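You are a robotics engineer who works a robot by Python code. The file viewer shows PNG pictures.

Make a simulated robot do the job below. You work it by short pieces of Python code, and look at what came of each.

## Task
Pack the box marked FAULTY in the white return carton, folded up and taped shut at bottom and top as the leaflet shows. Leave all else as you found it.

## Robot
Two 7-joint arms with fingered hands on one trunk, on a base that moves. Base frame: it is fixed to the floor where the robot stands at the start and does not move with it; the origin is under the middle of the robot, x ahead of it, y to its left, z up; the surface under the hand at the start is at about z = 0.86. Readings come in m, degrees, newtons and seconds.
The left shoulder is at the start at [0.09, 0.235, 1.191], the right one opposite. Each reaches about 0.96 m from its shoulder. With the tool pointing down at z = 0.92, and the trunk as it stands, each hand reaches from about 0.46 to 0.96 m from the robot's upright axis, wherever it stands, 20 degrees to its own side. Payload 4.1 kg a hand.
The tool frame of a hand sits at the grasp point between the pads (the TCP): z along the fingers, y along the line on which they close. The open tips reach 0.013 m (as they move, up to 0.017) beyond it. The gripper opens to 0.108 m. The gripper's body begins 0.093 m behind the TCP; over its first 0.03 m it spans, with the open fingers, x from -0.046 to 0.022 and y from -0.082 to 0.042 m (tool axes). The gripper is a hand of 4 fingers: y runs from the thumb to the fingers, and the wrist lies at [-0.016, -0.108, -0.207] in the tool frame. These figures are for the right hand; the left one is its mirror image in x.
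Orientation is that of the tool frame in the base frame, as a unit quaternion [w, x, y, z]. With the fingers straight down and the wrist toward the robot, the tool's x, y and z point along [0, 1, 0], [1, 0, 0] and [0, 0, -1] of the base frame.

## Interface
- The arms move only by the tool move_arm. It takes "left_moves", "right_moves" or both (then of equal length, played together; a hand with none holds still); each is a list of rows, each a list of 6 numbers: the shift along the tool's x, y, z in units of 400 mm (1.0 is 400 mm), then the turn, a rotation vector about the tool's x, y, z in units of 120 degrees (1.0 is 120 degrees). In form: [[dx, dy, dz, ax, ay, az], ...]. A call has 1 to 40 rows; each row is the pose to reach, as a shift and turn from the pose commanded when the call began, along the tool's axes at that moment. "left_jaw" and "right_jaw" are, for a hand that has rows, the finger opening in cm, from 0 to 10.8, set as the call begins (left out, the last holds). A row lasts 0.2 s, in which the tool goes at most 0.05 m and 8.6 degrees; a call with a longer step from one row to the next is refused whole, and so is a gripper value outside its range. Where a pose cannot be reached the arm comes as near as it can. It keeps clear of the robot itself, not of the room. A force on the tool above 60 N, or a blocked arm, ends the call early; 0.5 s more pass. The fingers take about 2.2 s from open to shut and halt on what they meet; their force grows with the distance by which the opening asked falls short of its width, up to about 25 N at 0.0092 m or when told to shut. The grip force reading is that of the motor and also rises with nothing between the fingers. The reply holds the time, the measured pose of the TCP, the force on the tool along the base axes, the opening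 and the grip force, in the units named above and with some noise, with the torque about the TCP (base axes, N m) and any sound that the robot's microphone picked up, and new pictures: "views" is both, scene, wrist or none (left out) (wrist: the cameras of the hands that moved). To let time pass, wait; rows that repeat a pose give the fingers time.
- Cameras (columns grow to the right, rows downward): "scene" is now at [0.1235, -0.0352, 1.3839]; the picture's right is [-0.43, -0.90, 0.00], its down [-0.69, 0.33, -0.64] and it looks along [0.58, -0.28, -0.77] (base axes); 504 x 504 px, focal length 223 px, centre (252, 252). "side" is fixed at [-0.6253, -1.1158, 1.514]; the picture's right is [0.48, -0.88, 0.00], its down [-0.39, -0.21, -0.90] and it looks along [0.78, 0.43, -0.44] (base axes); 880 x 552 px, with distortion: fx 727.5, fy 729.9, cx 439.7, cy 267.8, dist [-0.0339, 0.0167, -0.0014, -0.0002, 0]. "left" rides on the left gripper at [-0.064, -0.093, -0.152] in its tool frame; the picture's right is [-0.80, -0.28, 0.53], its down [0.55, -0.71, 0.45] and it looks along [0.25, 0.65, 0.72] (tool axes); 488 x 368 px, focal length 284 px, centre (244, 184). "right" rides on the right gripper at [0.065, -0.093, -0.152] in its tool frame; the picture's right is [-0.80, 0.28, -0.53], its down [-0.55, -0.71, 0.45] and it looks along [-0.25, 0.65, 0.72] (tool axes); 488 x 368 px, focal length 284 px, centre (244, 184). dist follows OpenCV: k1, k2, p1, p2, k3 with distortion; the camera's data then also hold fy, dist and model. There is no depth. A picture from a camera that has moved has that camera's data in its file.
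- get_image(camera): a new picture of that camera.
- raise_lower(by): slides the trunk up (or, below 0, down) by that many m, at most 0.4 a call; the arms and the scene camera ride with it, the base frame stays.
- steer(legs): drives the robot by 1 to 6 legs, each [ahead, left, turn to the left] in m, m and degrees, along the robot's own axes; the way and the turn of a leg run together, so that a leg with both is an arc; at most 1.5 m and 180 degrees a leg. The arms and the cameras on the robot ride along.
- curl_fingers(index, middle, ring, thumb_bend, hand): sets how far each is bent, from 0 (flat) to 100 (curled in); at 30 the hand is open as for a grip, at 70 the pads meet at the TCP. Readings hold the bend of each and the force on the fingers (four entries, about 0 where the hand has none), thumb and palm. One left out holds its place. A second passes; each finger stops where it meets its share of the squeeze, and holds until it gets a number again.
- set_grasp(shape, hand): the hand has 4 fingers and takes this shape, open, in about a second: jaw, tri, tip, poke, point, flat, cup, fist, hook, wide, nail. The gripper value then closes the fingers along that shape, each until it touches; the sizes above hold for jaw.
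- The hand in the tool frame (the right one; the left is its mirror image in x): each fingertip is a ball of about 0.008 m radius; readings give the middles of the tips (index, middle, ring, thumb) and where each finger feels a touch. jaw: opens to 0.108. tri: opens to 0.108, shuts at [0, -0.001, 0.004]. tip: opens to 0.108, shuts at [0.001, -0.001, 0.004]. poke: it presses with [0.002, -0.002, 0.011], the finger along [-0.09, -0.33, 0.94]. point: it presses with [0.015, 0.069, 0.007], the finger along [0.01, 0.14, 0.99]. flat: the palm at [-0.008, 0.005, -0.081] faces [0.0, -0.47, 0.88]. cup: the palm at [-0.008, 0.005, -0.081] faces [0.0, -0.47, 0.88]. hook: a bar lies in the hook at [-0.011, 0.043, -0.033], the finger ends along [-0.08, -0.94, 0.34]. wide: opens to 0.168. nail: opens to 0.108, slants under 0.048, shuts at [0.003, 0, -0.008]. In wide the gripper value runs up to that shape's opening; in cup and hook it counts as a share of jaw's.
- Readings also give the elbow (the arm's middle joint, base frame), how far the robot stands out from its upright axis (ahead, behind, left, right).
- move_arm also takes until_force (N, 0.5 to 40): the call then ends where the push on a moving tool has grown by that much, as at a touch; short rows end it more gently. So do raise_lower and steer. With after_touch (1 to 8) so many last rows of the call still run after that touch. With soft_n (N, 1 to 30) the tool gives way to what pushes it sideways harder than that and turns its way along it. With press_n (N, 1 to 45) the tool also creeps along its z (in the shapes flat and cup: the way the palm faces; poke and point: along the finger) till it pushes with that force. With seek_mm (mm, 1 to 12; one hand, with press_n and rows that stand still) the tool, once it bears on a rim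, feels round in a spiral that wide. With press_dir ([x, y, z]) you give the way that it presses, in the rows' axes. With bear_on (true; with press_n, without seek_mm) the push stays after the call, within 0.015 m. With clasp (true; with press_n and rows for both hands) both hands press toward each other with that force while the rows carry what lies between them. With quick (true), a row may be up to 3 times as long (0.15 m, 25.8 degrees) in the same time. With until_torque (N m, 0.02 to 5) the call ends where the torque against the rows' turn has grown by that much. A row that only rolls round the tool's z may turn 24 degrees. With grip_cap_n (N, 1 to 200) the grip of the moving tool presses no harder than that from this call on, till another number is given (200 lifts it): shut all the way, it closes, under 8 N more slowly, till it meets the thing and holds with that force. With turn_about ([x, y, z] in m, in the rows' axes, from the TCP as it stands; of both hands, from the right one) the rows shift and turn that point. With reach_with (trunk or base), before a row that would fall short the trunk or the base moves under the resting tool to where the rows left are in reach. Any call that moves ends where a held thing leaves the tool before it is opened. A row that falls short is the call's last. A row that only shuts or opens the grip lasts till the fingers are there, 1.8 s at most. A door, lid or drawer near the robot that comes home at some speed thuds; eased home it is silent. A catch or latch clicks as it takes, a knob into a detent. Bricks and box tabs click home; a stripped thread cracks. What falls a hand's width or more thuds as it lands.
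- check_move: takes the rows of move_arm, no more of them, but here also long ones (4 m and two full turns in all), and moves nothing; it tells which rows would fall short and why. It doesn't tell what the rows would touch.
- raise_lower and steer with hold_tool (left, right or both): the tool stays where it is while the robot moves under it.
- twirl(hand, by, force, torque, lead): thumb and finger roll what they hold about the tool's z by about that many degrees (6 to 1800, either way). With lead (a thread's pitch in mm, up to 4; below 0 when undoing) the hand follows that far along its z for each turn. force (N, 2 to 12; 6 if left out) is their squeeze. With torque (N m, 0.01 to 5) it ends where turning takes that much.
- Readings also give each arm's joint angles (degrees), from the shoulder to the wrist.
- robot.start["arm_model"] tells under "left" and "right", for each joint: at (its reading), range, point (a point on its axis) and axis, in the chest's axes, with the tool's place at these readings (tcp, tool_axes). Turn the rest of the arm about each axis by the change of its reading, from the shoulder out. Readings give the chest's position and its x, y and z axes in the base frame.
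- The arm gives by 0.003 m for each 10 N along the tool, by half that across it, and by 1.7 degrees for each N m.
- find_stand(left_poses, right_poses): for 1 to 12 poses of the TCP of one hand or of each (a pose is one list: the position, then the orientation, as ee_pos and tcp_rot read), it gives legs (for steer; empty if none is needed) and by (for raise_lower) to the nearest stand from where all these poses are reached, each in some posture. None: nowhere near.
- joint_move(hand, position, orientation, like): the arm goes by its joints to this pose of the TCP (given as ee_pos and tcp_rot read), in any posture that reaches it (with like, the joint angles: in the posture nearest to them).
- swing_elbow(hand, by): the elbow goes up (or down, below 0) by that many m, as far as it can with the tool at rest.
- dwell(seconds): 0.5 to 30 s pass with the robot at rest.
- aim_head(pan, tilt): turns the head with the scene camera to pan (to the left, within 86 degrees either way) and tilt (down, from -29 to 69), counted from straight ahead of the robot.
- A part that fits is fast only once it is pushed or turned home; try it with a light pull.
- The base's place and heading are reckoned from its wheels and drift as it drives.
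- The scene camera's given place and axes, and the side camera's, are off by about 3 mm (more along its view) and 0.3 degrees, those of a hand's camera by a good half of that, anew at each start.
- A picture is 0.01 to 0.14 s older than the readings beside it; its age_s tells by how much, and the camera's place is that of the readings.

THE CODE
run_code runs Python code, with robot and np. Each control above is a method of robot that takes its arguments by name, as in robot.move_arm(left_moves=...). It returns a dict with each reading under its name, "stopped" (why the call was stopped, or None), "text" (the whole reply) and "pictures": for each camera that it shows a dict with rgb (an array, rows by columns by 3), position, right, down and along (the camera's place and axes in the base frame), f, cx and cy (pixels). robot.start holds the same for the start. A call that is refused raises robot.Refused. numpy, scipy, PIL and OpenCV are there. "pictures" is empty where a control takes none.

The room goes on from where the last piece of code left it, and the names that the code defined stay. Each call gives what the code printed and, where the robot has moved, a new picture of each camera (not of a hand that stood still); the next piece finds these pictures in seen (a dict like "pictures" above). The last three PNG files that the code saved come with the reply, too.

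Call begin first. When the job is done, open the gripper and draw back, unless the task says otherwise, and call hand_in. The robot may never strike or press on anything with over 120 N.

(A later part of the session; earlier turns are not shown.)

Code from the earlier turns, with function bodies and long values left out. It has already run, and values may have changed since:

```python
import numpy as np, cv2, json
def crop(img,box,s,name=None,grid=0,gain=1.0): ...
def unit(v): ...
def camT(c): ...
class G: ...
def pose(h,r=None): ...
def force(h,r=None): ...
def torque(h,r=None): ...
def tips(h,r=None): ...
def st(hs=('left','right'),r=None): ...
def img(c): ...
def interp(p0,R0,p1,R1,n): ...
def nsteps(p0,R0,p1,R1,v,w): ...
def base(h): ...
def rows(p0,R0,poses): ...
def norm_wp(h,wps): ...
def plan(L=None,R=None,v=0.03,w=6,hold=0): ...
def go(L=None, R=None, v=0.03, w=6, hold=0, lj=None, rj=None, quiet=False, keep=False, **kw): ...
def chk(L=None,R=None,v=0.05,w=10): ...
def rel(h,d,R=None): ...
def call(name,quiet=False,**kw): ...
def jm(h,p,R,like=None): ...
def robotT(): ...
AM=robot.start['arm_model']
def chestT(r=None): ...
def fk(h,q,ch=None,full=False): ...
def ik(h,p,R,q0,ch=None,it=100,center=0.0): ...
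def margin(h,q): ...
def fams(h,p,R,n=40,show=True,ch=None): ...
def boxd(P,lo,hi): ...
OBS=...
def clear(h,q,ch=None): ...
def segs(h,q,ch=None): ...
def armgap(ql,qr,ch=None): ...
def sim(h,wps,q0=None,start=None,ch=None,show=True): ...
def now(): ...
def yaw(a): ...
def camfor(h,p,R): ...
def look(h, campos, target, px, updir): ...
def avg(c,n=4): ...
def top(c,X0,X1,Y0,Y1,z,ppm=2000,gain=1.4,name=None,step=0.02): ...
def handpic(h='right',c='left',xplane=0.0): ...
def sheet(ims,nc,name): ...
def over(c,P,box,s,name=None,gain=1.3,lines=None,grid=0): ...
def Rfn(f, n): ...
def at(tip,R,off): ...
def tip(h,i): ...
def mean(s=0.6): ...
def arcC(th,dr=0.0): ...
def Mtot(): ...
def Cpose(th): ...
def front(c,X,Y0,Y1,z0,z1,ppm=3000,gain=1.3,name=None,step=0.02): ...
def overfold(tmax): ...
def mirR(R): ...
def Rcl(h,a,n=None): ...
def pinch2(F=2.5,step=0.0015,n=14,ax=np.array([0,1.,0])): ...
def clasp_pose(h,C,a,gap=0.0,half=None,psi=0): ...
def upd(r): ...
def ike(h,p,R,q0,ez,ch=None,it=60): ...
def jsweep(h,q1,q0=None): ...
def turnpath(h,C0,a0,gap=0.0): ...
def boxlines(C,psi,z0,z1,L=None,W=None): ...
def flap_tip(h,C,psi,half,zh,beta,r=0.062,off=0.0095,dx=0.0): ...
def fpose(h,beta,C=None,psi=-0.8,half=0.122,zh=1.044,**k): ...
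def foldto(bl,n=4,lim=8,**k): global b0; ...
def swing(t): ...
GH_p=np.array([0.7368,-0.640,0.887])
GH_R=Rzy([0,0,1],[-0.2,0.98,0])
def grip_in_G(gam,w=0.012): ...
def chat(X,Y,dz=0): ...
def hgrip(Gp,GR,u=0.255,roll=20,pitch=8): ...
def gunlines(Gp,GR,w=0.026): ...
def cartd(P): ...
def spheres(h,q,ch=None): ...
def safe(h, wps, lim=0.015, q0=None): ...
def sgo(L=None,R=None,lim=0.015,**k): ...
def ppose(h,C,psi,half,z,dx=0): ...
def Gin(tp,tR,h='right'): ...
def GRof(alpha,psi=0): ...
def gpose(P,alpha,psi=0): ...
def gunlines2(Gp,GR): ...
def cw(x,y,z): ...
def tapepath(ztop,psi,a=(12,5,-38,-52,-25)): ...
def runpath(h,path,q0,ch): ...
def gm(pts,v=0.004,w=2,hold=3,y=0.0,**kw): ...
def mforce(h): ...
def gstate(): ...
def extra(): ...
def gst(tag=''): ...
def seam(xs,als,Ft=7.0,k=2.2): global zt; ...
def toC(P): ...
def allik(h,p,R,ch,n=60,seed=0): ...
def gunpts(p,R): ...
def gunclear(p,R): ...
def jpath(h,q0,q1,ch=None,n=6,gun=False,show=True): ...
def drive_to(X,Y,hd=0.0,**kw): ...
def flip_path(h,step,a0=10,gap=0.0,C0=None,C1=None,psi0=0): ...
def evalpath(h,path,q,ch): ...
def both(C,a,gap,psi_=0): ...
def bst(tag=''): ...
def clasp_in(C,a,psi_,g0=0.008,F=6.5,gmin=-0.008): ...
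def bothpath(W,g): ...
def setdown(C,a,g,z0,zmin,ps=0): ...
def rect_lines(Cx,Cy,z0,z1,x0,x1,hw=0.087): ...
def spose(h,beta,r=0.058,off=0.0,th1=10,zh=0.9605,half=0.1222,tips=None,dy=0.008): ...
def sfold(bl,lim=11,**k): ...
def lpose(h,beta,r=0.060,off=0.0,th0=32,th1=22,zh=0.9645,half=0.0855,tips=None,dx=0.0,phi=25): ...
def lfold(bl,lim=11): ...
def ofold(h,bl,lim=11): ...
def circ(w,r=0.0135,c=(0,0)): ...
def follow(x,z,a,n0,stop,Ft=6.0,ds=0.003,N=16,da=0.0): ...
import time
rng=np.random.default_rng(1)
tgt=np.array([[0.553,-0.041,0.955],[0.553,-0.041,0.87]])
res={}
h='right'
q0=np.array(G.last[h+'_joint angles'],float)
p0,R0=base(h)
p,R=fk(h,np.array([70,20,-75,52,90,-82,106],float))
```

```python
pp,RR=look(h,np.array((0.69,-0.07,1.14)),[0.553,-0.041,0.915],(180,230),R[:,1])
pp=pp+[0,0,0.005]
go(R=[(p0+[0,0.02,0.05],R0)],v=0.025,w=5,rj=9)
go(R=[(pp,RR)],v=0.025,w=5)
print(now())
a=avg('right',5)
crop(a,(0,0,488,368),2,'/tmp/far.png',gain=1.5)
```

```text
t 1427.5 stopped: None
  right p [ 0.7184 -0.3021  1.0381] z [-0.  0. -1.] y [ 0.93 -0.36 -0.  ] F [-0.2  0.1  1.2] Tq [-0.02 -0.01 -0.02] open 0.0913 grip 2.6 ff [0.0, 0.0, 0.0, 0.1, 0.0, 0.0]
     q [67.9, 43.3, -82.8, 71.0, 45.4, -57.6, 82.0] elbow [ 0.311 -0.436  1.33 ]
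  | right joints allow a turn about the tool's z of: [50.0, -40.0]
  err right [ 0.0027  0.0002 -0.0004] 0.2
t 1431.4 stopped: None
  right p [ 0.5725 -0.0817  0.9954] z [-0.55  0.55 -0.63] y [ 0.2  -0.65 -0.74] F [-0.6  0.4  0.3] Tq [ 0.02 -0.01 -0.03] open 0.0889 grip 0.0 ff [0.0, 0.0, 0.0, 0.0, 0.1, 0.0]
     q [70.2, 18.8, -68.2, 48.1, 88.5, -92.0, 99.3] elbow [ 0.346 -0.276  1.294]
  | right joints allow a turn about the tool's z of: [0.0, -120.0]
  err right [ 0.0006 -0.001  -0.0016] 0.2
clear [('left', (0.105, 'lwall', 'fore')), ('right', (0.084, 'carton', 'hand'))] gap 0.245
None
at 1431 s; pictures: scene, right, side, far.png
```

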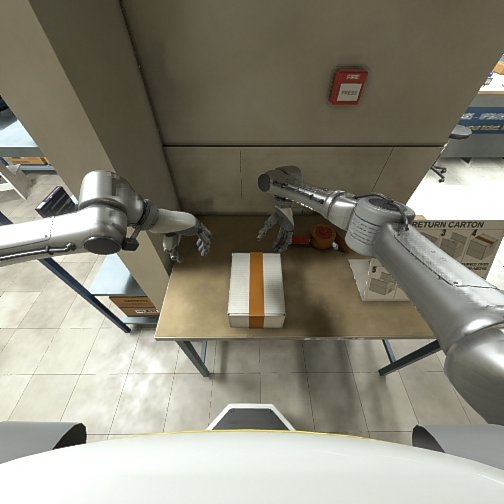

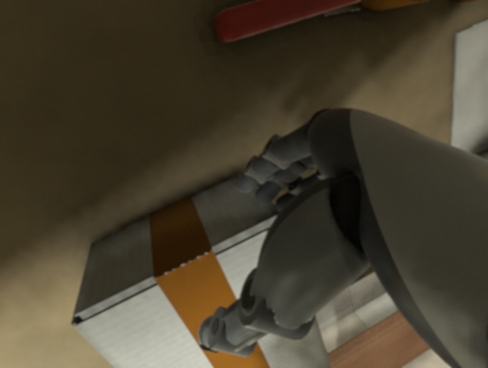

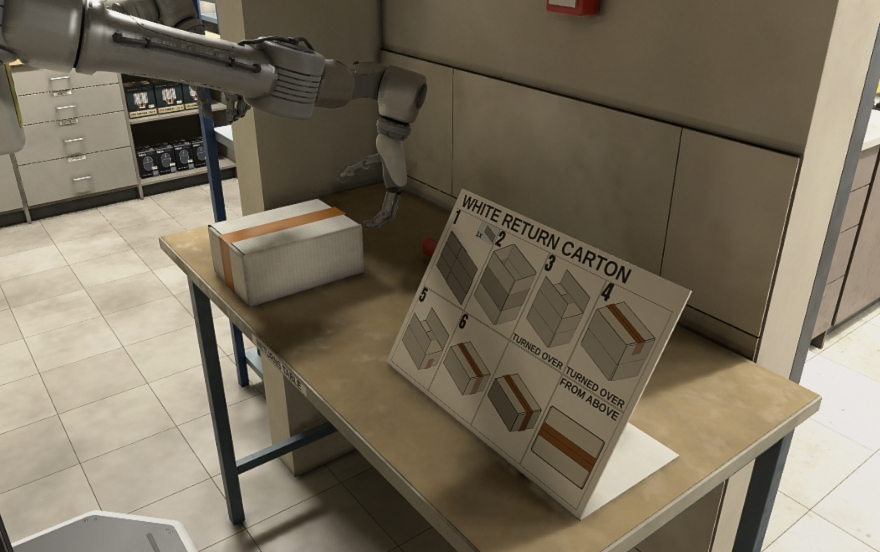

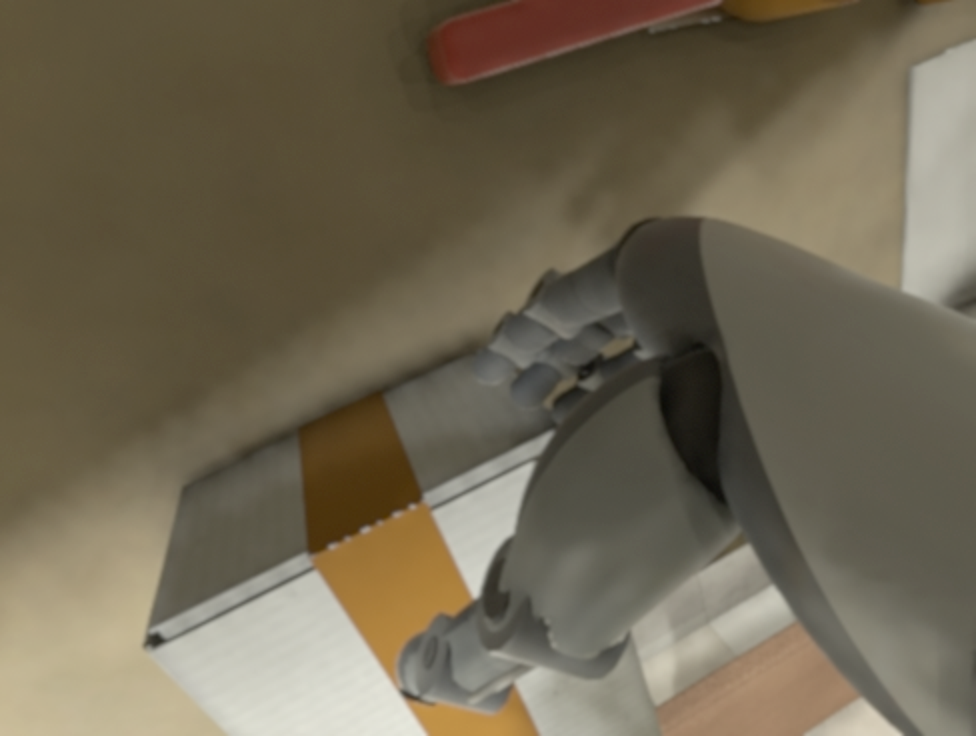

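```python
a=avg('right',8)
crop(a,(120,180,260,310),7,'/tmp/far.png',gain=1.9)
s=avg('side',6)
crop(s,(195,185,375,315),6,'/tmp/side.png',gain=1.3)
```

```text
at 1431 s; pictures: far.png, side.png
```

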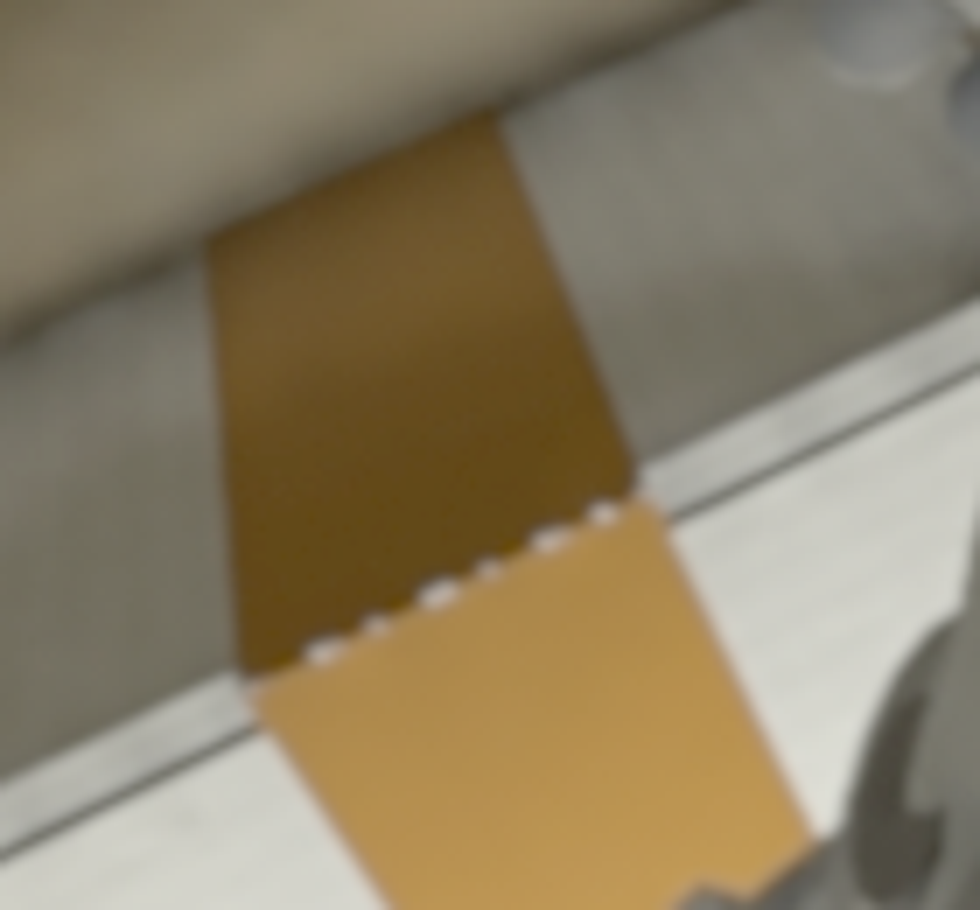

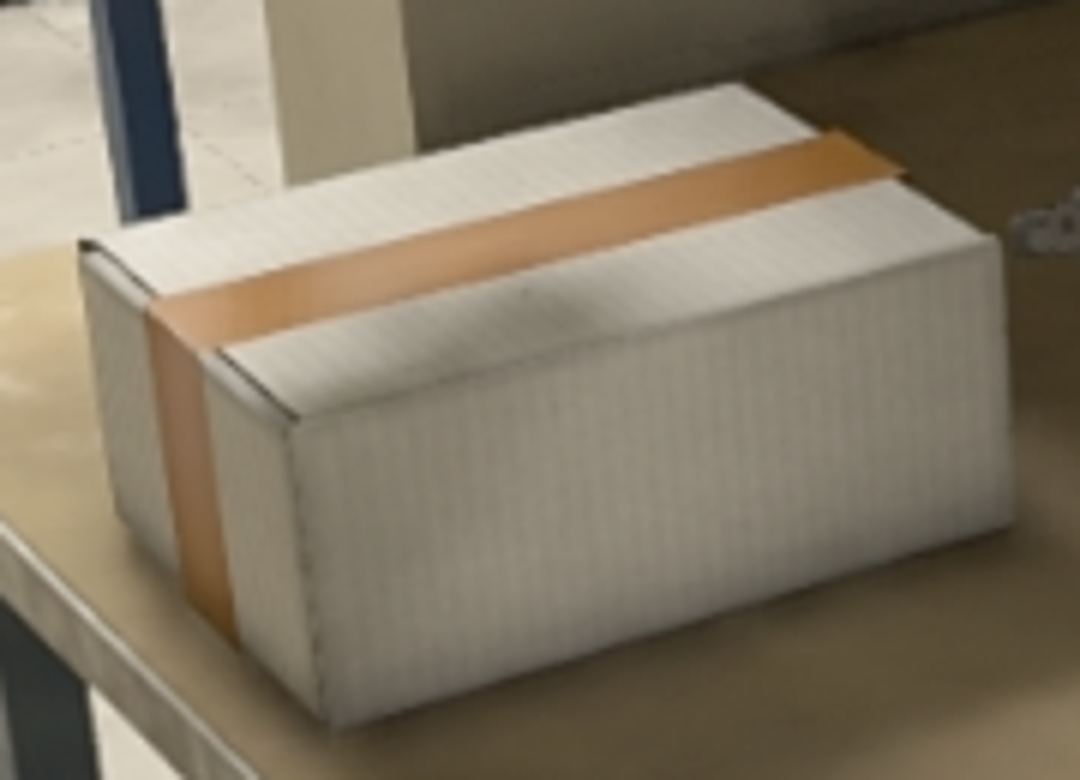

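```python
go(R=[(p0+[0,0.04,0.06],R0)],v=0.025,w=5)
call('set_grasp',shape='jaw',hand='right',quiet=True)
Gp=np.array([0.649,-0.436,0.887]); GR=yaw(-2)
print(GH_p,GH_R.round(3))
pa,Ra=hgrip(Gp,GR,0.265,24,12); pa=pa+[-0.004,0,0]
pb,Rb=hgrip(GH_p,GH_R,0.265,24,12); pb=pb+[-0.004,0,0]
print(pa,pb)
q0=np.array(G.last['right_joint angles'],float); p1,R1=base('right')
print(q0,chestT()[0])
for X,Y in [(-0.11,-0.029),(-0.10,0.01),(-0.07,-0.029),(-0.09,0.04)]:
  for dz in [0,-0.04,-0.08]:
    ch=chat(X,Y,dz)
    q,e=ik('right',p1,R1,q0,ch,center=3)
    r=evalpath('right',[(p1,R1),(pa+[0,0,0.08],Ra),(pa,Ra),(pb,Rb)],q,ch)
    print(X,Y,dz,ch[0].round(3),r[0].round(0),r[1:])
```

```text
t 1434.7 stopped: None
  right p [ 0.7135 -0.2818  1.0501] z [-0.  0. -1.] y [ 0.93 -0.36 -0.  ] F [-0.3  0.5 -0.3] Tq [-0.02 -0.04  0.  ] open 0.0889 grip 0.2 ff [0.0, 0.1, 0.0, 0.0, 0.0, 0.1]
     q [68.9, 43.0, -82.6, 73.7, 45.2, -60.4, 83.7] elbow [ 0.316 -0.43   1.336]
  | right joints allow a turn about the tool's z of: [60.0, -50.0]
  err right [-0.0022  0.0005  0.0016] 0.0
[ 0.7368 -0.64    0.887 ] [[ 0.98 -0.2   0.  ]
 [ 0.2   0.98  0.  ]
 [-0.    0.    1.  ]]
[ 0.6857 -0.1688  0.8898] [ 0.7098 -0.3707  0.8898]
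[ 68.9  42.9 -82.5  73.6  45.2 -60.5  83.8] [-0.1068 -0.029   1.4005]
-0.11 -0.029 0 [-0.106 -0.029  1.4  ] [  65.   25. -105.   33.   66.  -37.   33.] (19, 37, np.float64(0.008), (0.05, 'leaflet', 'fore'))
-0.11 -0.029 -0.04 [-0.106 -0.029  1.36 ] [ 63.  31. -86.  45.  50. -47.  33.] (32, 47, np.float64(0.0), (0.037, 'leaflet', 'fore'))
-0.11 -0.029 -0.08 [-0.106 -0.029  1.32 ] [ 65.  36. -86.  54.  51. -52.  35.] (39, 52, np.float64(0.0), (0.029, 'leaflet', 'fore'))
-0.1 0.01 0 [-0.096  0.01   1.4  ] [ 59.  29. -86.  36.  52. -41.  28.] (32, 41, np.float64(0.0), (0.05, 'leaflet', 'fore'))
-0.1 0.01 -0.04 [-0.096  0.01   1.36 ] [ 61.  36. -86.  48.  50. -46.  33.] (42, 46, np.float64(0.0), (0.039, 'leaflet', 'fore'))
-0.1 0.01 -0.08 [-0.096  0.01   1.32 ] [ 64.  41. -86.  57.  51. -50.  34.] (39, 50, np.float64(0.0), (0.033, 'leaflet', 'fore'))
-0.07 -0.029 0 [-0.066 -0.029  1.4  ] [ 58.  35. -88.  55.  42. -48.  43.] (38, 48, np.float64(0.0), (0.026, 'leaflet', 'fore'))
-0.07 -0.029 -0.04 [-0.066 -0.029  1.36 ] [ 61.  40. -88.  63.  44. -52.  45.] (37, 52, np.float64(0.0), (0.016, 'leaflet', 'fore'))
-0.07 -0.029 -0.08 [-0.066 -0.029  1.32 ] [ 65.  44. -89.  69.  46. -55.  45.] (35, 55, np.float64(0.0), (0.009, 'leaflet', 'fore'))
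-0.09 0.04 0 [-0.086  0.04   1.4  ] [ 58.  34. -86.  40.  51. -40.  29.] (38, 40, np.float64(0.0), (0.05, 'leaflet', 'fore'))
-0.09 0.04 -0.04 [-0.086  0.04   1.36 ] [ 60.  40. -86.  51.  50. -45.  32.] (42, 45, np.float64(0.0), (0.041, 'leaflet', 'fore'))
-0.09 0.04 -0.08 [-0.086  0.04   1.32 ] [ 63.  44. -86.  59.  51. -48.  34.] (39, 48, np.float64(0.0), (0.035, 'leaflet', 'fore'))
at 1436 s; pictures: scene, right, side
```

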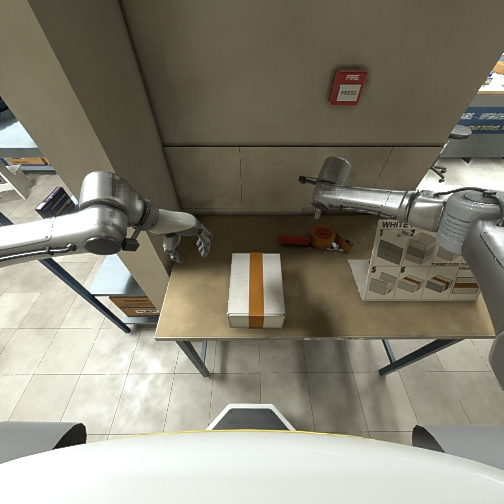

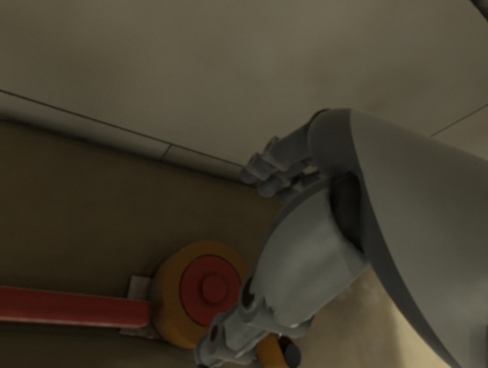

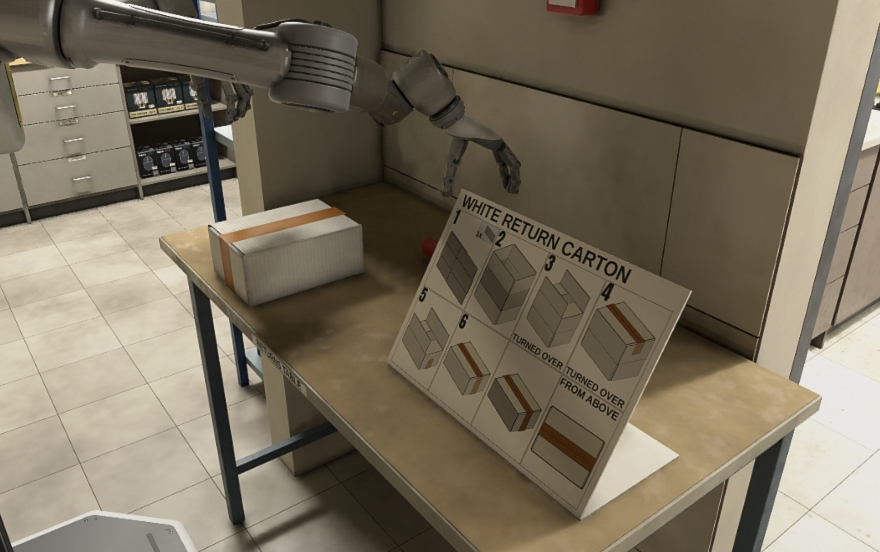

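```python
ch=chat(-0.095,0.025,-0.015)
ql=np.array(G.last['left_joint angles'],float)
print('left',clear('left',ql,ch),'right',clear('right',q0,ch),fk('right',q0,ch)[0])
def clall(h,q,ch=None):
    sv=dict(OBS); out={}
    for k in ['carton','leaflet','back']:
        OBS.clear(); OBS[k]=sv[k]; out[k]=clear(h,q,ch)[0::2]
    OBS.clear(); OBS.update(sv); return out
for nm,(p,R) in [('a',(pa,Ra)),('mid',list(interp(pa,Ra,pb,Rb,2))[0]),('b',(pb,Rb))]:
    for ez in [1.15,1.2,1.25,1.28]:
        q,e=ike('right',p,R,q0,ez,ch)
        print(nm,ez,q.round(0),round(e,4),clall('right',q,ch))
```

```text
left (0.084, 'lwall', 'fore') right (0.114, 'back', 'hand') [ 0.7267 -0.2252  1.0377]
a 1.15 [ 50.   4. -34.  35.   0. -70.  33.] 0.04 {'carton': (0.044, 'cam'), 'leaflet': (0.245, 'fore'), 'back': (0.15, 'hand')}
a 1.2 [ 58.  15. -70.  41.  31. -67.  49.] 0.0 {'carton': (0.071, 'cam'), 'leaflet': (0.21, 'fore'), 'back': (0.13, 'hand')}
a 1.25 [ 68.  19. -98.  47.  53. -60.  61.] 0.0 {'carton': (0.071, 'cam'), 'leaflet': (0.204, 'fore'), 'back': (0.13, 'hand')}
a 1.28 [  74.   18. -114.   49.   65.  -54.   67.] 0.0001 {'carton': (0.071, 'cam'), 'leaflet': (0.215, 'fore'), 'back': (0.13, 'hand')}
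mid 1.15 [ 48.   6.  -9.  35. -12. -60.  12.] 0.0145 {'carton': (0.061, 'cam'), 'leaflet': (0.17, 'fore'), 'back': (0.129, 'hand')}
mid 1.2 [ 55.  25. -67.  46.  31. -59.  38.] 0.0 {'carton': (0.072, 'cam'), 'leaflet': (0.13, 'fore'), 'back': (0.121, 'hand')}
mid 1.25 [ 64.  29. -94.  50.  49. -52.  50.] 0.0001 {'carton': (0.072, 'cam'), 'leaflet': (0.125, 'fore'), 'back': (0.121, 'hand')}
mid 1.28 [  70.   29. -110.   52.   58.  -46.   57.] 0.0001 {'carton': (0.072, 'cam'), 'leaflet': (0.13, 'fore'), 'back': (0.121, 'hand')}
b 1.15 [ 46.  17. -17.  34.   6. -54.  -1.] 0.0423 {'carton': (0.111, 'cam'), 'leaflet': (0.071, 'fore'), 'back': (0.135, 'hand')}
b 1.2 [ 52.  29. -58.  39.  34. -49.  18.] 0.0001 {'carton': (0.131, 'cam'), 'leaflet': (0.051, 'fore'), 'back': (0.113, 'hand')}
b 1.25 [ 61.  35. -92.  44.  54. -40.  33.] 0.0002 {'carton': (0.132, 'cam'), 'leaflet': (0.045, 'fore'), 'back': (0.113, 'hand')}
b 1.28 [  68.   35. -112.   46.   65.  -33.   41.] 0.0001 {'carton': (0.132, 'cam'), 'leaflet': (0.049, 'fore'), 'back': (0.113, 'hand')}
at 1436 s; pictures: none, as the robot has not moved
```

```python
drive_to(-0.095,0.025,0)
call('raise_lower',by=-0.015,quiet=True)
G.cmd['right']=None; G.cmd['left']=None
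print(chestT()[0],now())
sgo(R=[(pa+[0,0,0.075],Ra)],v=0.025,w=5,rj=7)
print(now())
a=avg('right',4); over(a,None,(0,0,488,368),2,'/tmp/g1.png',gain=1.8,lines=gunlines2(Gp,GR))
s=avg('scene',4); over(s,None,(260,190,420,290),6,'/tmp/g2.png',gain=1.6,lines=gunlines2(Gp,GR))
```

```text
robot [-0.0962  0.0204  0.1   ] None []
clear [('left', (0.084, 'lwall', 'fore')), ('right', (0.118, 'back', 'hand'))] gap 0.336
[-0.093   0.0251  1.3878] None
t 1440.7 stopped: None
  right p [ 0.6874 -0.1651  0.9643] z [-0.23 -0.39 -0.89] y [ 0.97 -0.12 -0.19] F [ 0.5 -0.2  0.2] Tq [ 0.02 -0.    0.01] open 0.0698 grip 0.1 ff [0.0, 0.1, 0.0, 0.0, 0.0, 0.1]
     q [71.7, 26.0, -92.4, 60.4, 51.2, -69.6, 61.6] elbow [ 0.356 -0.272  1.293]
  | right joints allow a turn about the tool's z of: [40.0, -60.0]
  err right [ 0.0017  0.0037 -0.0005] 0.3
clear [('left', (0.082, 'lwall', 'fore')), ('right', (0.128, 'carton', 'cam'))] gap 0.244
None
at 1441 s; pictures: scene, right, left, side, g1.png, g2.png
```

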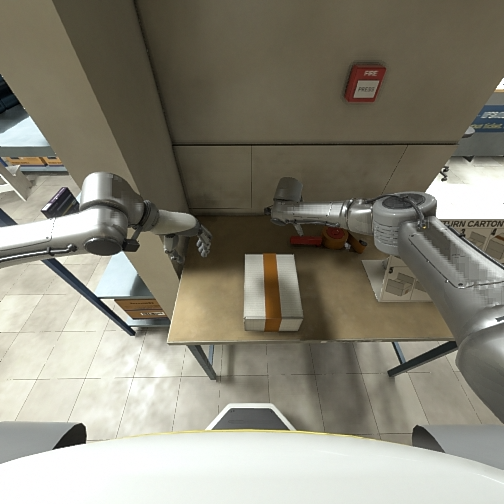

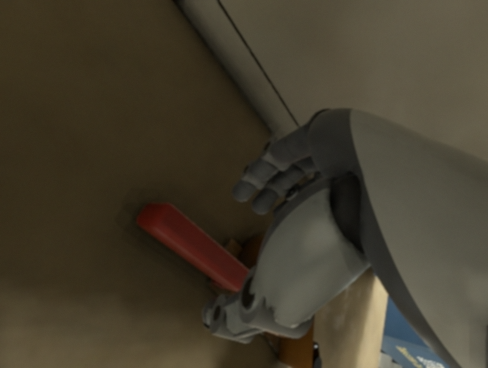

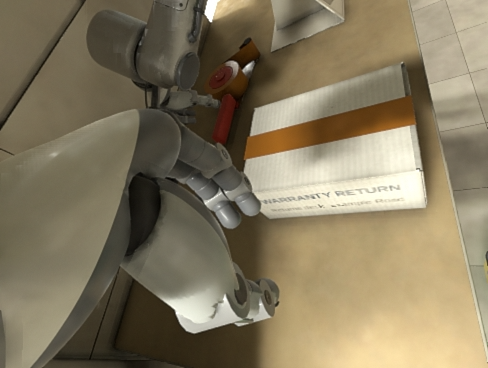

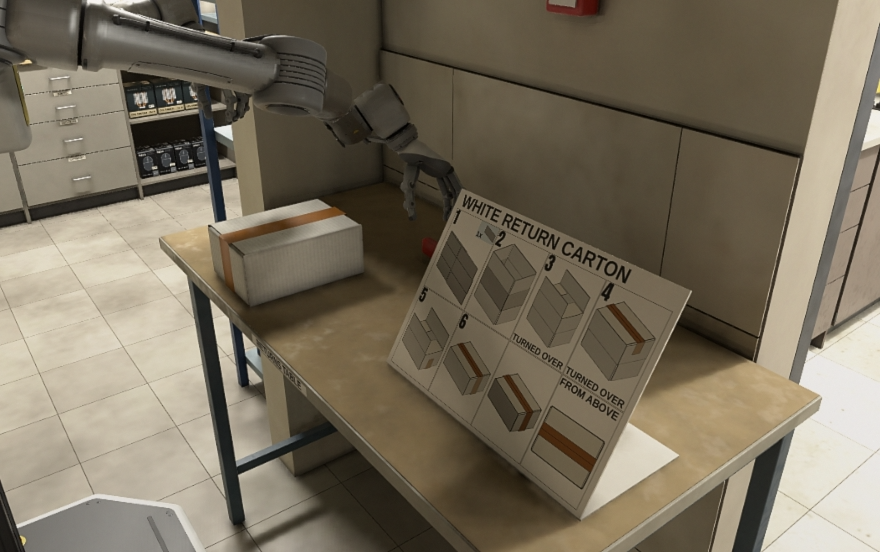

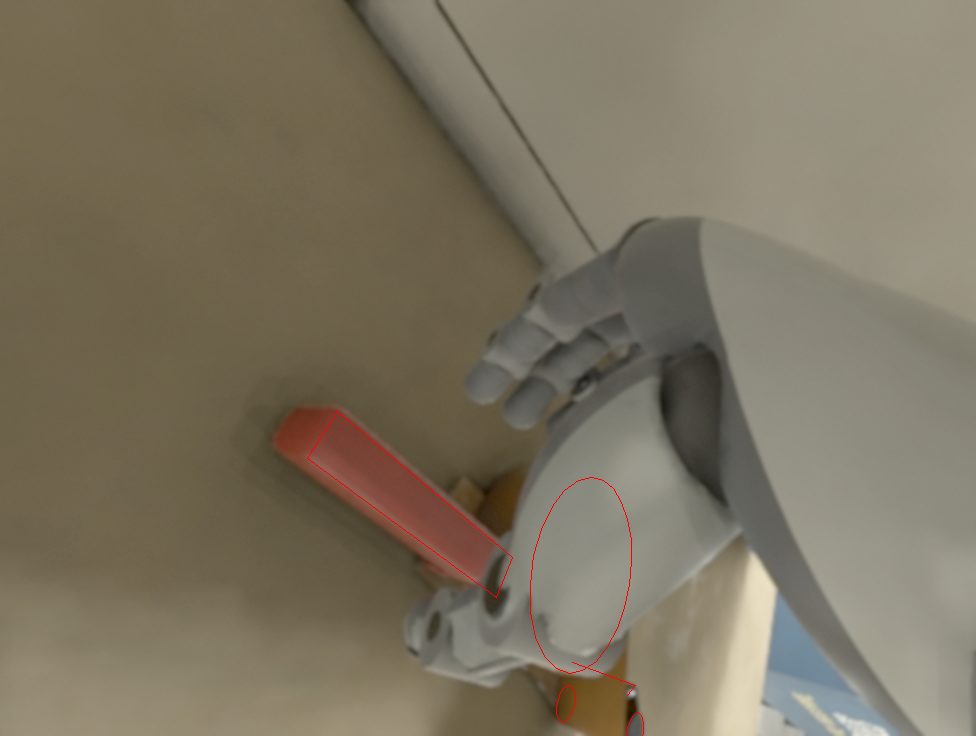

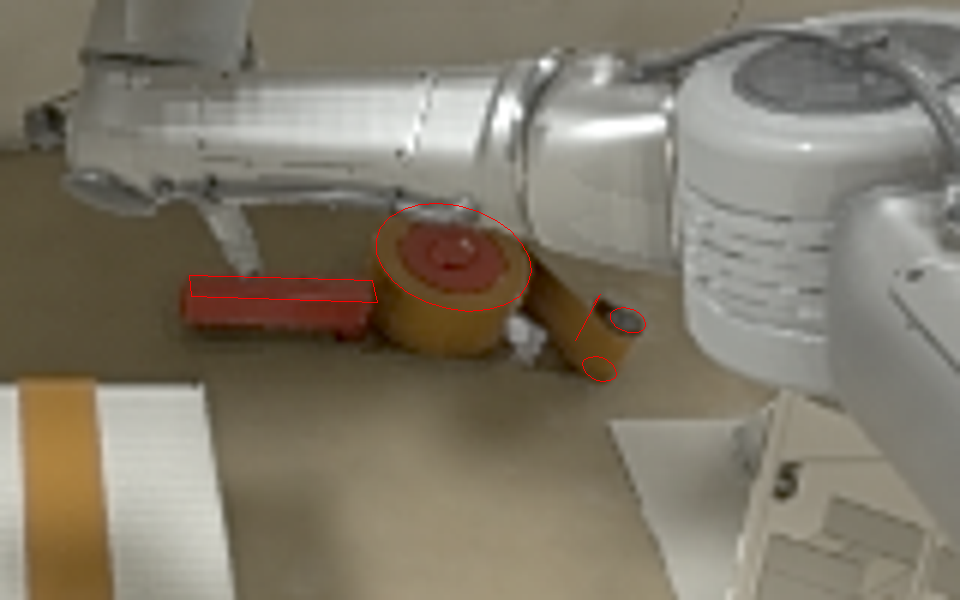

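```python
go(R=[(pa,Ra)],v=0.012,w=4,until_force=6)
print(now())
go(R=[(pa,Ra)],rj=0,hold=10)
print(tips('right') if callable(tips) else '')
```

```text
t 1444.2 stopped: None
  right p [ 0.6855 -0.1709  0.8906] z [-0.22 -0.39 -0.89] y [ 0.98 -0.11 -0.19] F [-0.1 -0.4  0.3] Tq [-0.03  0.01  0.03] open 0.0699 grip 0.1 ff [0.1, 0.0, 0.0, 0.0, 0.0, 0.1]
     q [67.0, 19.6, -95.7, 48.2, 49.8, -61.5, 60.7] elbow [ 0.344 -0.242  1.248]
  | right joints allow a turn about the tool's z of: [20.0, -40.0]
  err right [-0.0002 -0.0021  0.0008] 0.4
clear [('left', (0.083, 'lwall', 'fore')), ('right', (0.07, 'carton', 'cam'))] gap 0.255
None
t 1447.6 stopped: None
  right p [ 0.6854 -0.1695  0.8882] z [-0.22 -0.39 -0.89] y [ 0.98 -0.12 -0.19] F [-0.5  1.3 -0.1] Tq [-0.02 -0.04  0.11] open 0.021 grip 24.6 ff [12.5, 6.3, 3.8, 0.0, 22.0, 0.1]
     q [66.9, 19.1, -95.6, 47.7, 49.8, -61.7, 60.9] elbow [ 0.345 -0.24   1.246]
  | right_touch: [[0.0081, 0.016, 0.0052], [-0.0096, 0.0163, 0.0036], [-0.028, 0.0164, 0.001], [0.0011, -0.0066, 0.0005]]
  | right joints allow a turn about the tool's z of: [20.0, -40.0]
  err right [-0.0003 -0.0007 -0.0016] 0.3
[[ 0.7056 -0.1666  0.878 ]
 [ 0.7043 -0.1827  0.885 ]
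 [ 0.7054 -0.1974  0.8948]
 [ 0.6728 -0.1686  0.8885]]
at 1448 s; pictures: scene, right, side
```

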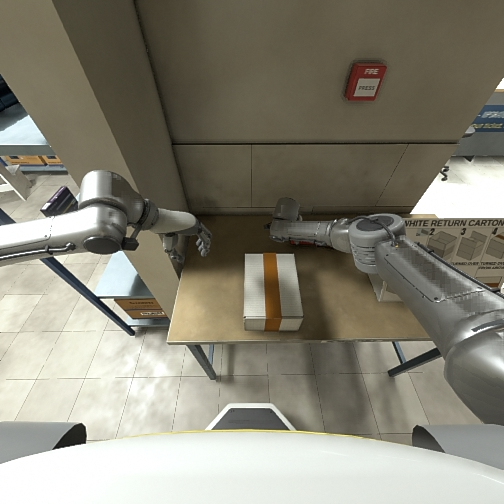

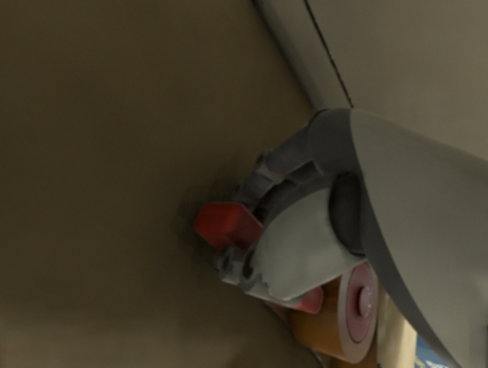

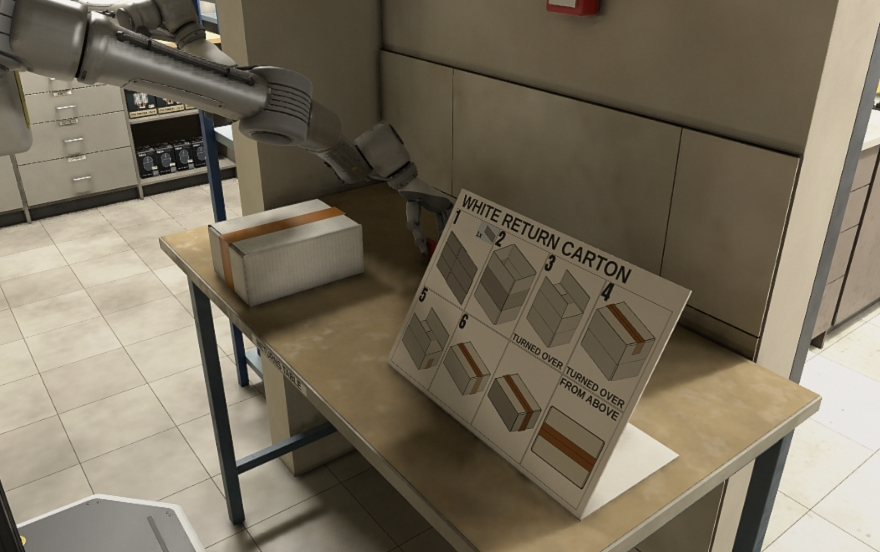

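```python
def gmid(t,ty=None):
    ty=t if ty is None else ty
    GRm=yaw(-2+13.5*ty)
    ca=Gp+GR@np.array([0.0305,0.265,0]); cb=GH_p+GH_R@np.array([0.0305,0.265,0]); c=ca+(cb-ca)*t
    Gm=c-GRm@np.array([0.0305,0.265,0]); p,R=hgrip(Gm,GRm,0.265,24,12); return Gm,GRm,p+[-0.004,0,0.001],R
Gm,GRm,pm,Rm=gmid(0.5,0.8)
go(R=[(pm,Rm)],v=0.01,w=2,until_force=12)
print(now())
a=avg('right',3); over(a,None,(150,150,450,368),3,'/tmp/g1.png',gain=1.8,lines=gunlines2(Gm,GRm))
l=avg('left',3); over(l,None,(150,0,400,170),4,'/tmp/g2.png',gain=1.6,lines=gunlines2(Gm,GRm))
```

```text
t 1452.2 stopped: None
  right p [ 0.6963 -0.2683  0.8906] z [-0.15 -0.42 -0.89] y [ 0.98  0.06 -0.2 ] F [-0.9  1.7 -0.4] Tq [-0.01  0.01 -0.09] open 0.0203 grip 25.5 ff [13.1, 4.9, 4.1, 0.1, 22.8, 0.0]
     q [65.1, 31.1, -96.3, 54.3, 48.6, -50.7, 50.1] elbow [ 0.335 -0.318  1.26 ]
  | right_touch: [[0.0087, 0.0155, 0.0053], [-0.0089, 0.015, 0.0049], [-0.027, 0.0139, 0.0008], [-0.0001, -0.0069, 0.0025]]
  | right joints allow a turn about the tool's z of: [40.0, -30.0]
  err right [-0.0013  0.0015 -0.0002] 0.6
clear [('left', (0.082, 'lwall', 'fore')), ('right', (0.066, 'carton', 'cam'))] gap 0.344
None
at 1452 s; pictures: scene, right, side, g1.png, g2.png
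```

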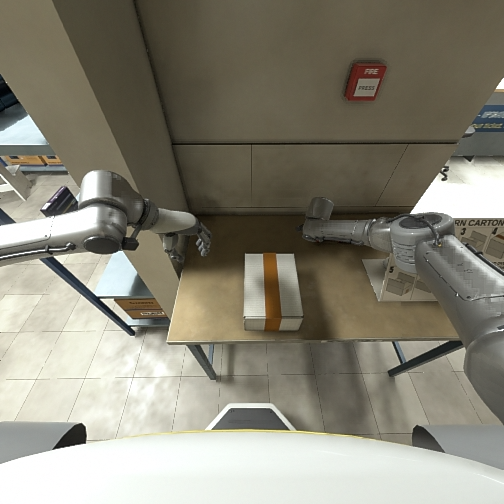

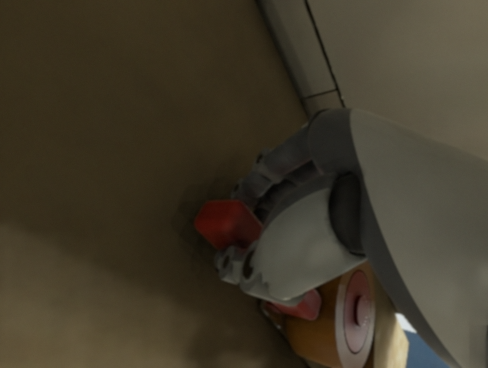

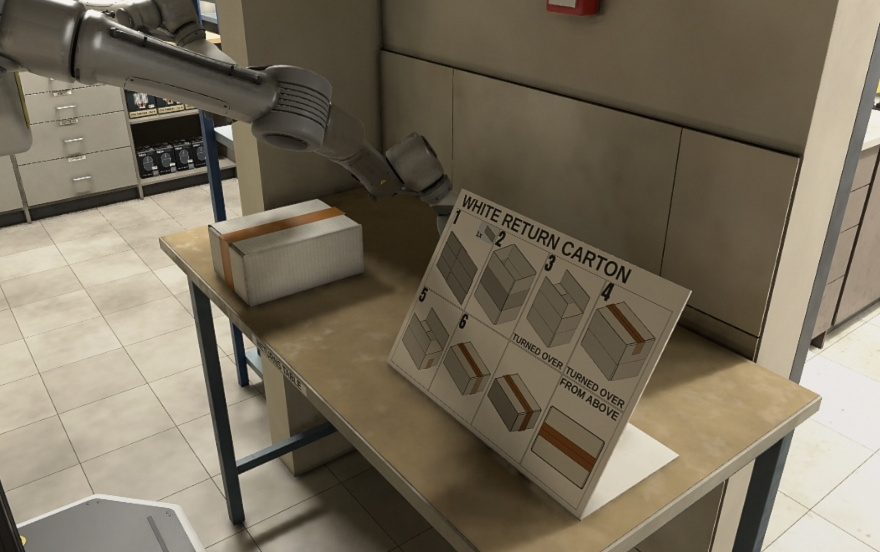

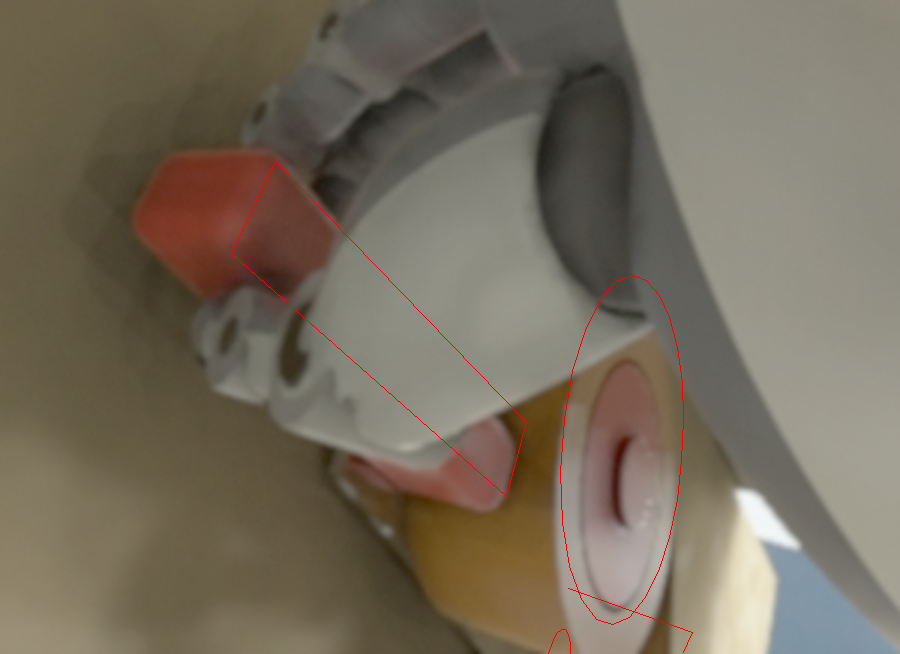

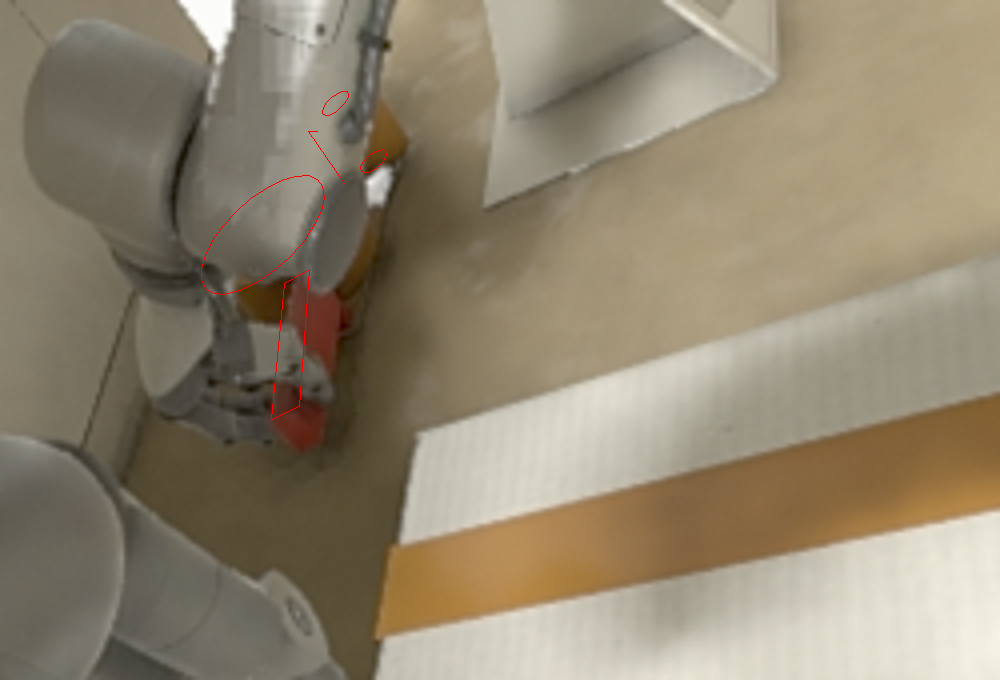

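```python
Gm,GRm,pm,Rm=gmid(0.8,1.25)
go(R=[(pm,Rm)],v=0.01,w=2,until_force=12)
print(now())
Gm,GRm,pm,Rm=gmid(1.0,1.35)
print(safe('right',[(pm,Rm)],0.025))
go(R=[(pm,Rm)],v=0.01,w=2,until_force=12)
print(now())
a=avg('right',3); over(a,None,(150,150,450,368),3,'/tmp/g1.png',gain=1.8,lines=gunlines2(GH_p,GH_R))
l=avg('left',3); over(l,None,(150,0,400,170),4,'/tmp/g2.png',gain=1.6,lines=gunlines2(GH_p,GH_R))
```

```text
t 1455.2 stopped: None
  right p [ 0.705  -0.3314  0.8915] z [-0.1  -0.44 -0.89] y [ 0.97  0.17 -0.19] F [-0.6  1.8 -0.6] Tq [ 0.03 -0.01 -0.03] open 0.0203 grip 25.2 ff [13.3, 4.9, 4.1, 0.0, 23.1, 0.1]
     q [63.8, 35.5, -97.4, 51.9, 51.1, -41.0, 40.0] elbow [ 0.327 -0.35   1.264]
  | right_touch: [[0.0088, 0.0159, 0.0053], [-0.0097, 0.0162, 0.0046], [-0.0275, 0.0131, 0.0004], [-0.0002, -0.0078, 0.0017]]
  | right joints allow a turn about the tool's z of: [50.0, -10.0]
  err right [ 0.0004 -0.0011  0.0007] 0.1
clear [('left', (0.083, 'lwall', 'fore')), ('right', (0.071, 'leaflet', 'fore'))] gap 0.4
None
(0.04, 'leaflet', 'fore')
t 1457.3 stopped: None
  right p [ 0.7103 -0.3704  0.89  ] z [-0.08 -0.44 -0.89] y [ 0.96  0.2  -0.19] F [-1.5  2.3 -0.3] Tq [ 0.01 -0.06  0.06] open 0.0206 grip 24.8 ff [13.0, 5.2, 4.9, 0.1, 23.3, 0.0]
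     q [62.9, 36.7, -96.7, 48.0, 54.8, -36.8, 32.5] elbow [ 0.32  -0.357  1.261]
  | right_touch: [[0.0089, 0.016, 0.0055], [-0.01, 0.0161, 0.0044], [-0.0277, 0.0147, 0.0012], [-0.0008, -0.0076, 0.0018]]
  | right joints allow a turn about the tool's z of: [50.0, -10.0]
  err right [ 0.0007  0.0003 -0.0008] 0.3
clear [('left', (0.082, 'lwall', 'fore')), ('right', (0.04, 'leaflet', 'fore'))] gap 0.417
None
at 1457 s; pictures: scene, right, side, g1.png, g2.png
```

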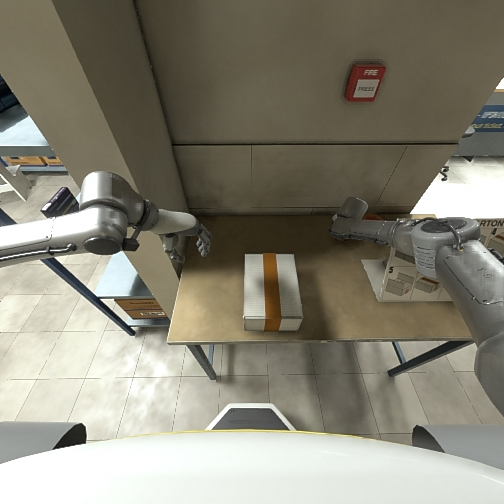

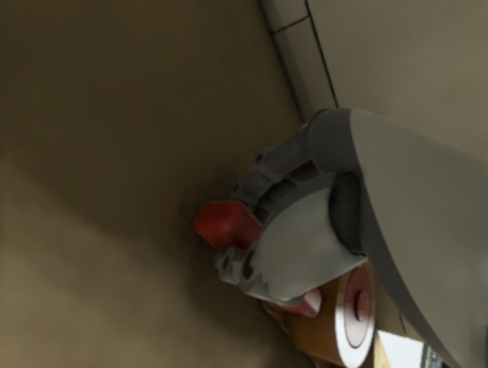

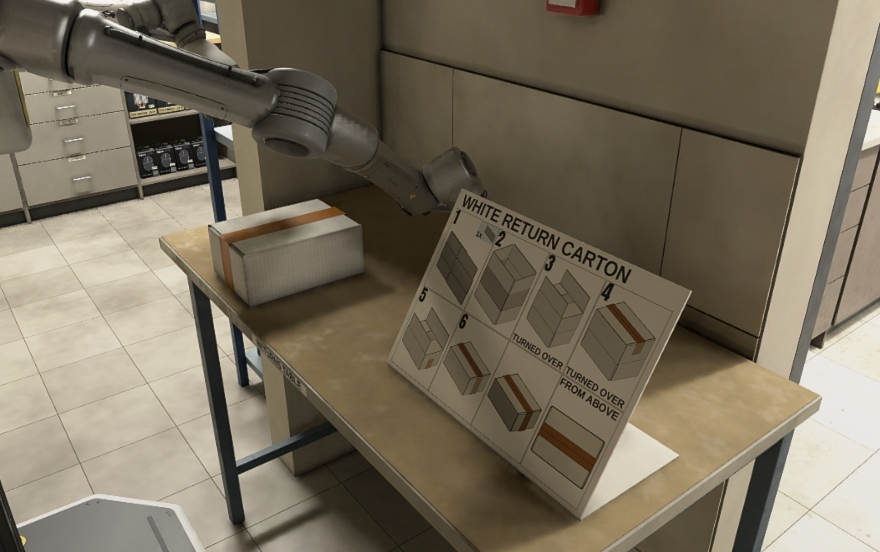

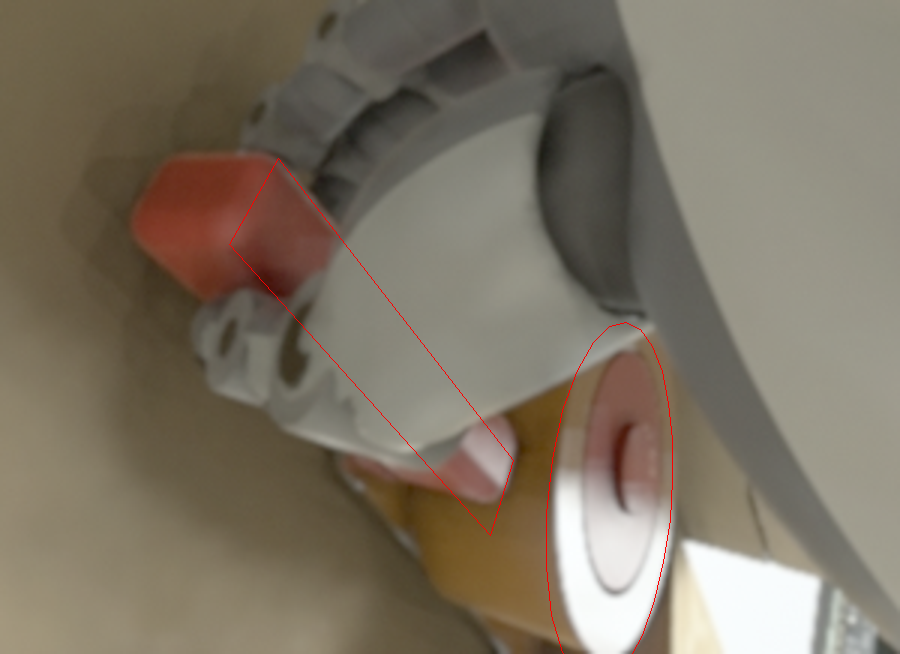

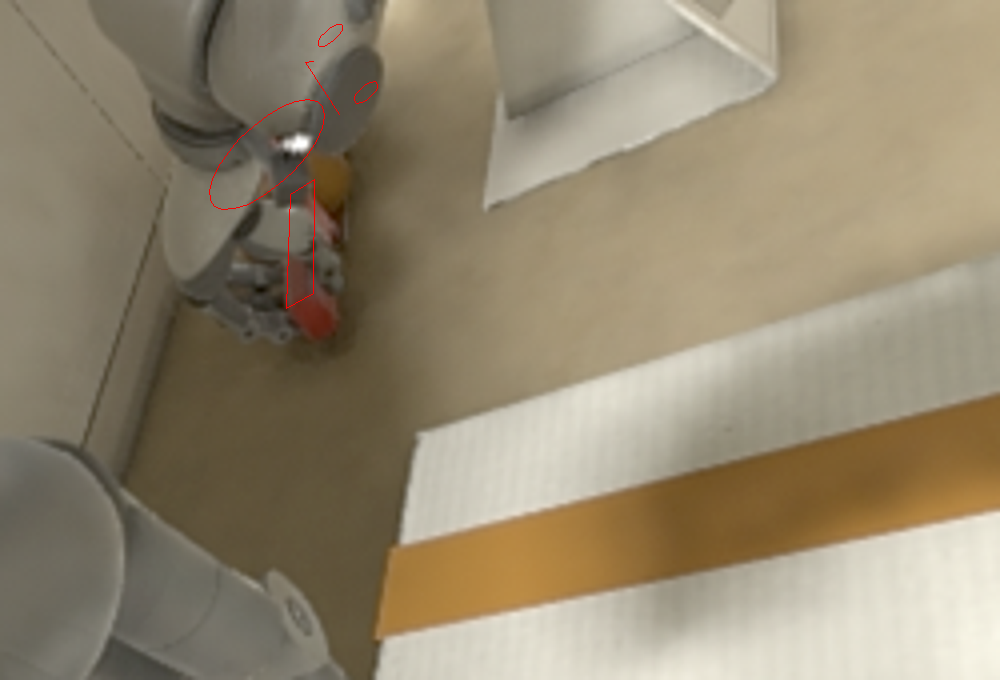

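```python
Gm,GRm,pm,Rm=gmid(1.0,1.05)
go(R=[(pm,Rm)],v=0.01,w=1.5,quiet=True)
go(R=[(pm,Rm)],rj=6.5,hold=6,quiet=True)
go(R=[(pm,Rm)],rj=6.5,hold=3)
up=(pm+[0,0.025,0.08],Rm)
print(safe('right',[up],0.025))
go(R=[up],v=0.015,w=3)
print(now())
a=avg('right',3); over(a,None,(0,0,488,368),2,'/tmp/g1.png',gain=1.8,lines=gunlines2(GH_p,GH_R))
```

```text
t 1461.8 stopped: None
  right p [ 0.7089 -0.3713  0.8928] z [-0.12 -0.43 -0.89] y [ 0.97  0.12 -0.19] F [1.  0.3 0.1] Tq [ 0.02 -0.02  0.  ] open 0.0645 grip 0.1 ff [0.0, 0.0, 0.0, 0.0, 0.0, 0.0]
     q [63.1, 35.7, -95.9, 46.5, 55.2, -39.5, 35.1] elbow [ 0.326 -0.35   1.263]
  | right joints allow a turn about the tool's z of: [40.0, -10.0]
  err right [-0.0009 -0.0006  0.002 ] 0.2
(0.052, 'leaflet', 'fore')
t 1463.6 stopped: None
  right p [ 0.7089 -0.3467  0.9679] z [-0.12 -0.43 -0.89] y [ 0.97  0.13 -0.19] F [-0.3  0.2 -1.6] Tq [-0.02  0.   -0.03] open 0.0645 grip 0.0 ff [0.0, 0.1, 0.0, 0.1, 0.1, 0.0]
     q [68.9, 43.2, -95.0, 62.9, 53.2, -48.8, 40.4] elbow [ 0.327 -0.384  1.319]
  | right joints allow a turn about the tool's z of: [70.0, -30.0]
  err right [-0.0009 -0.0009 -0.0029] 0.2
clear [('left', (0.082, 'lwall', 'fore')), ('right', (0.08, 'leaflet', 'fore'))] gap 0.409
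None
at 1464 s; pictures: scene, right, side, g1.png
```

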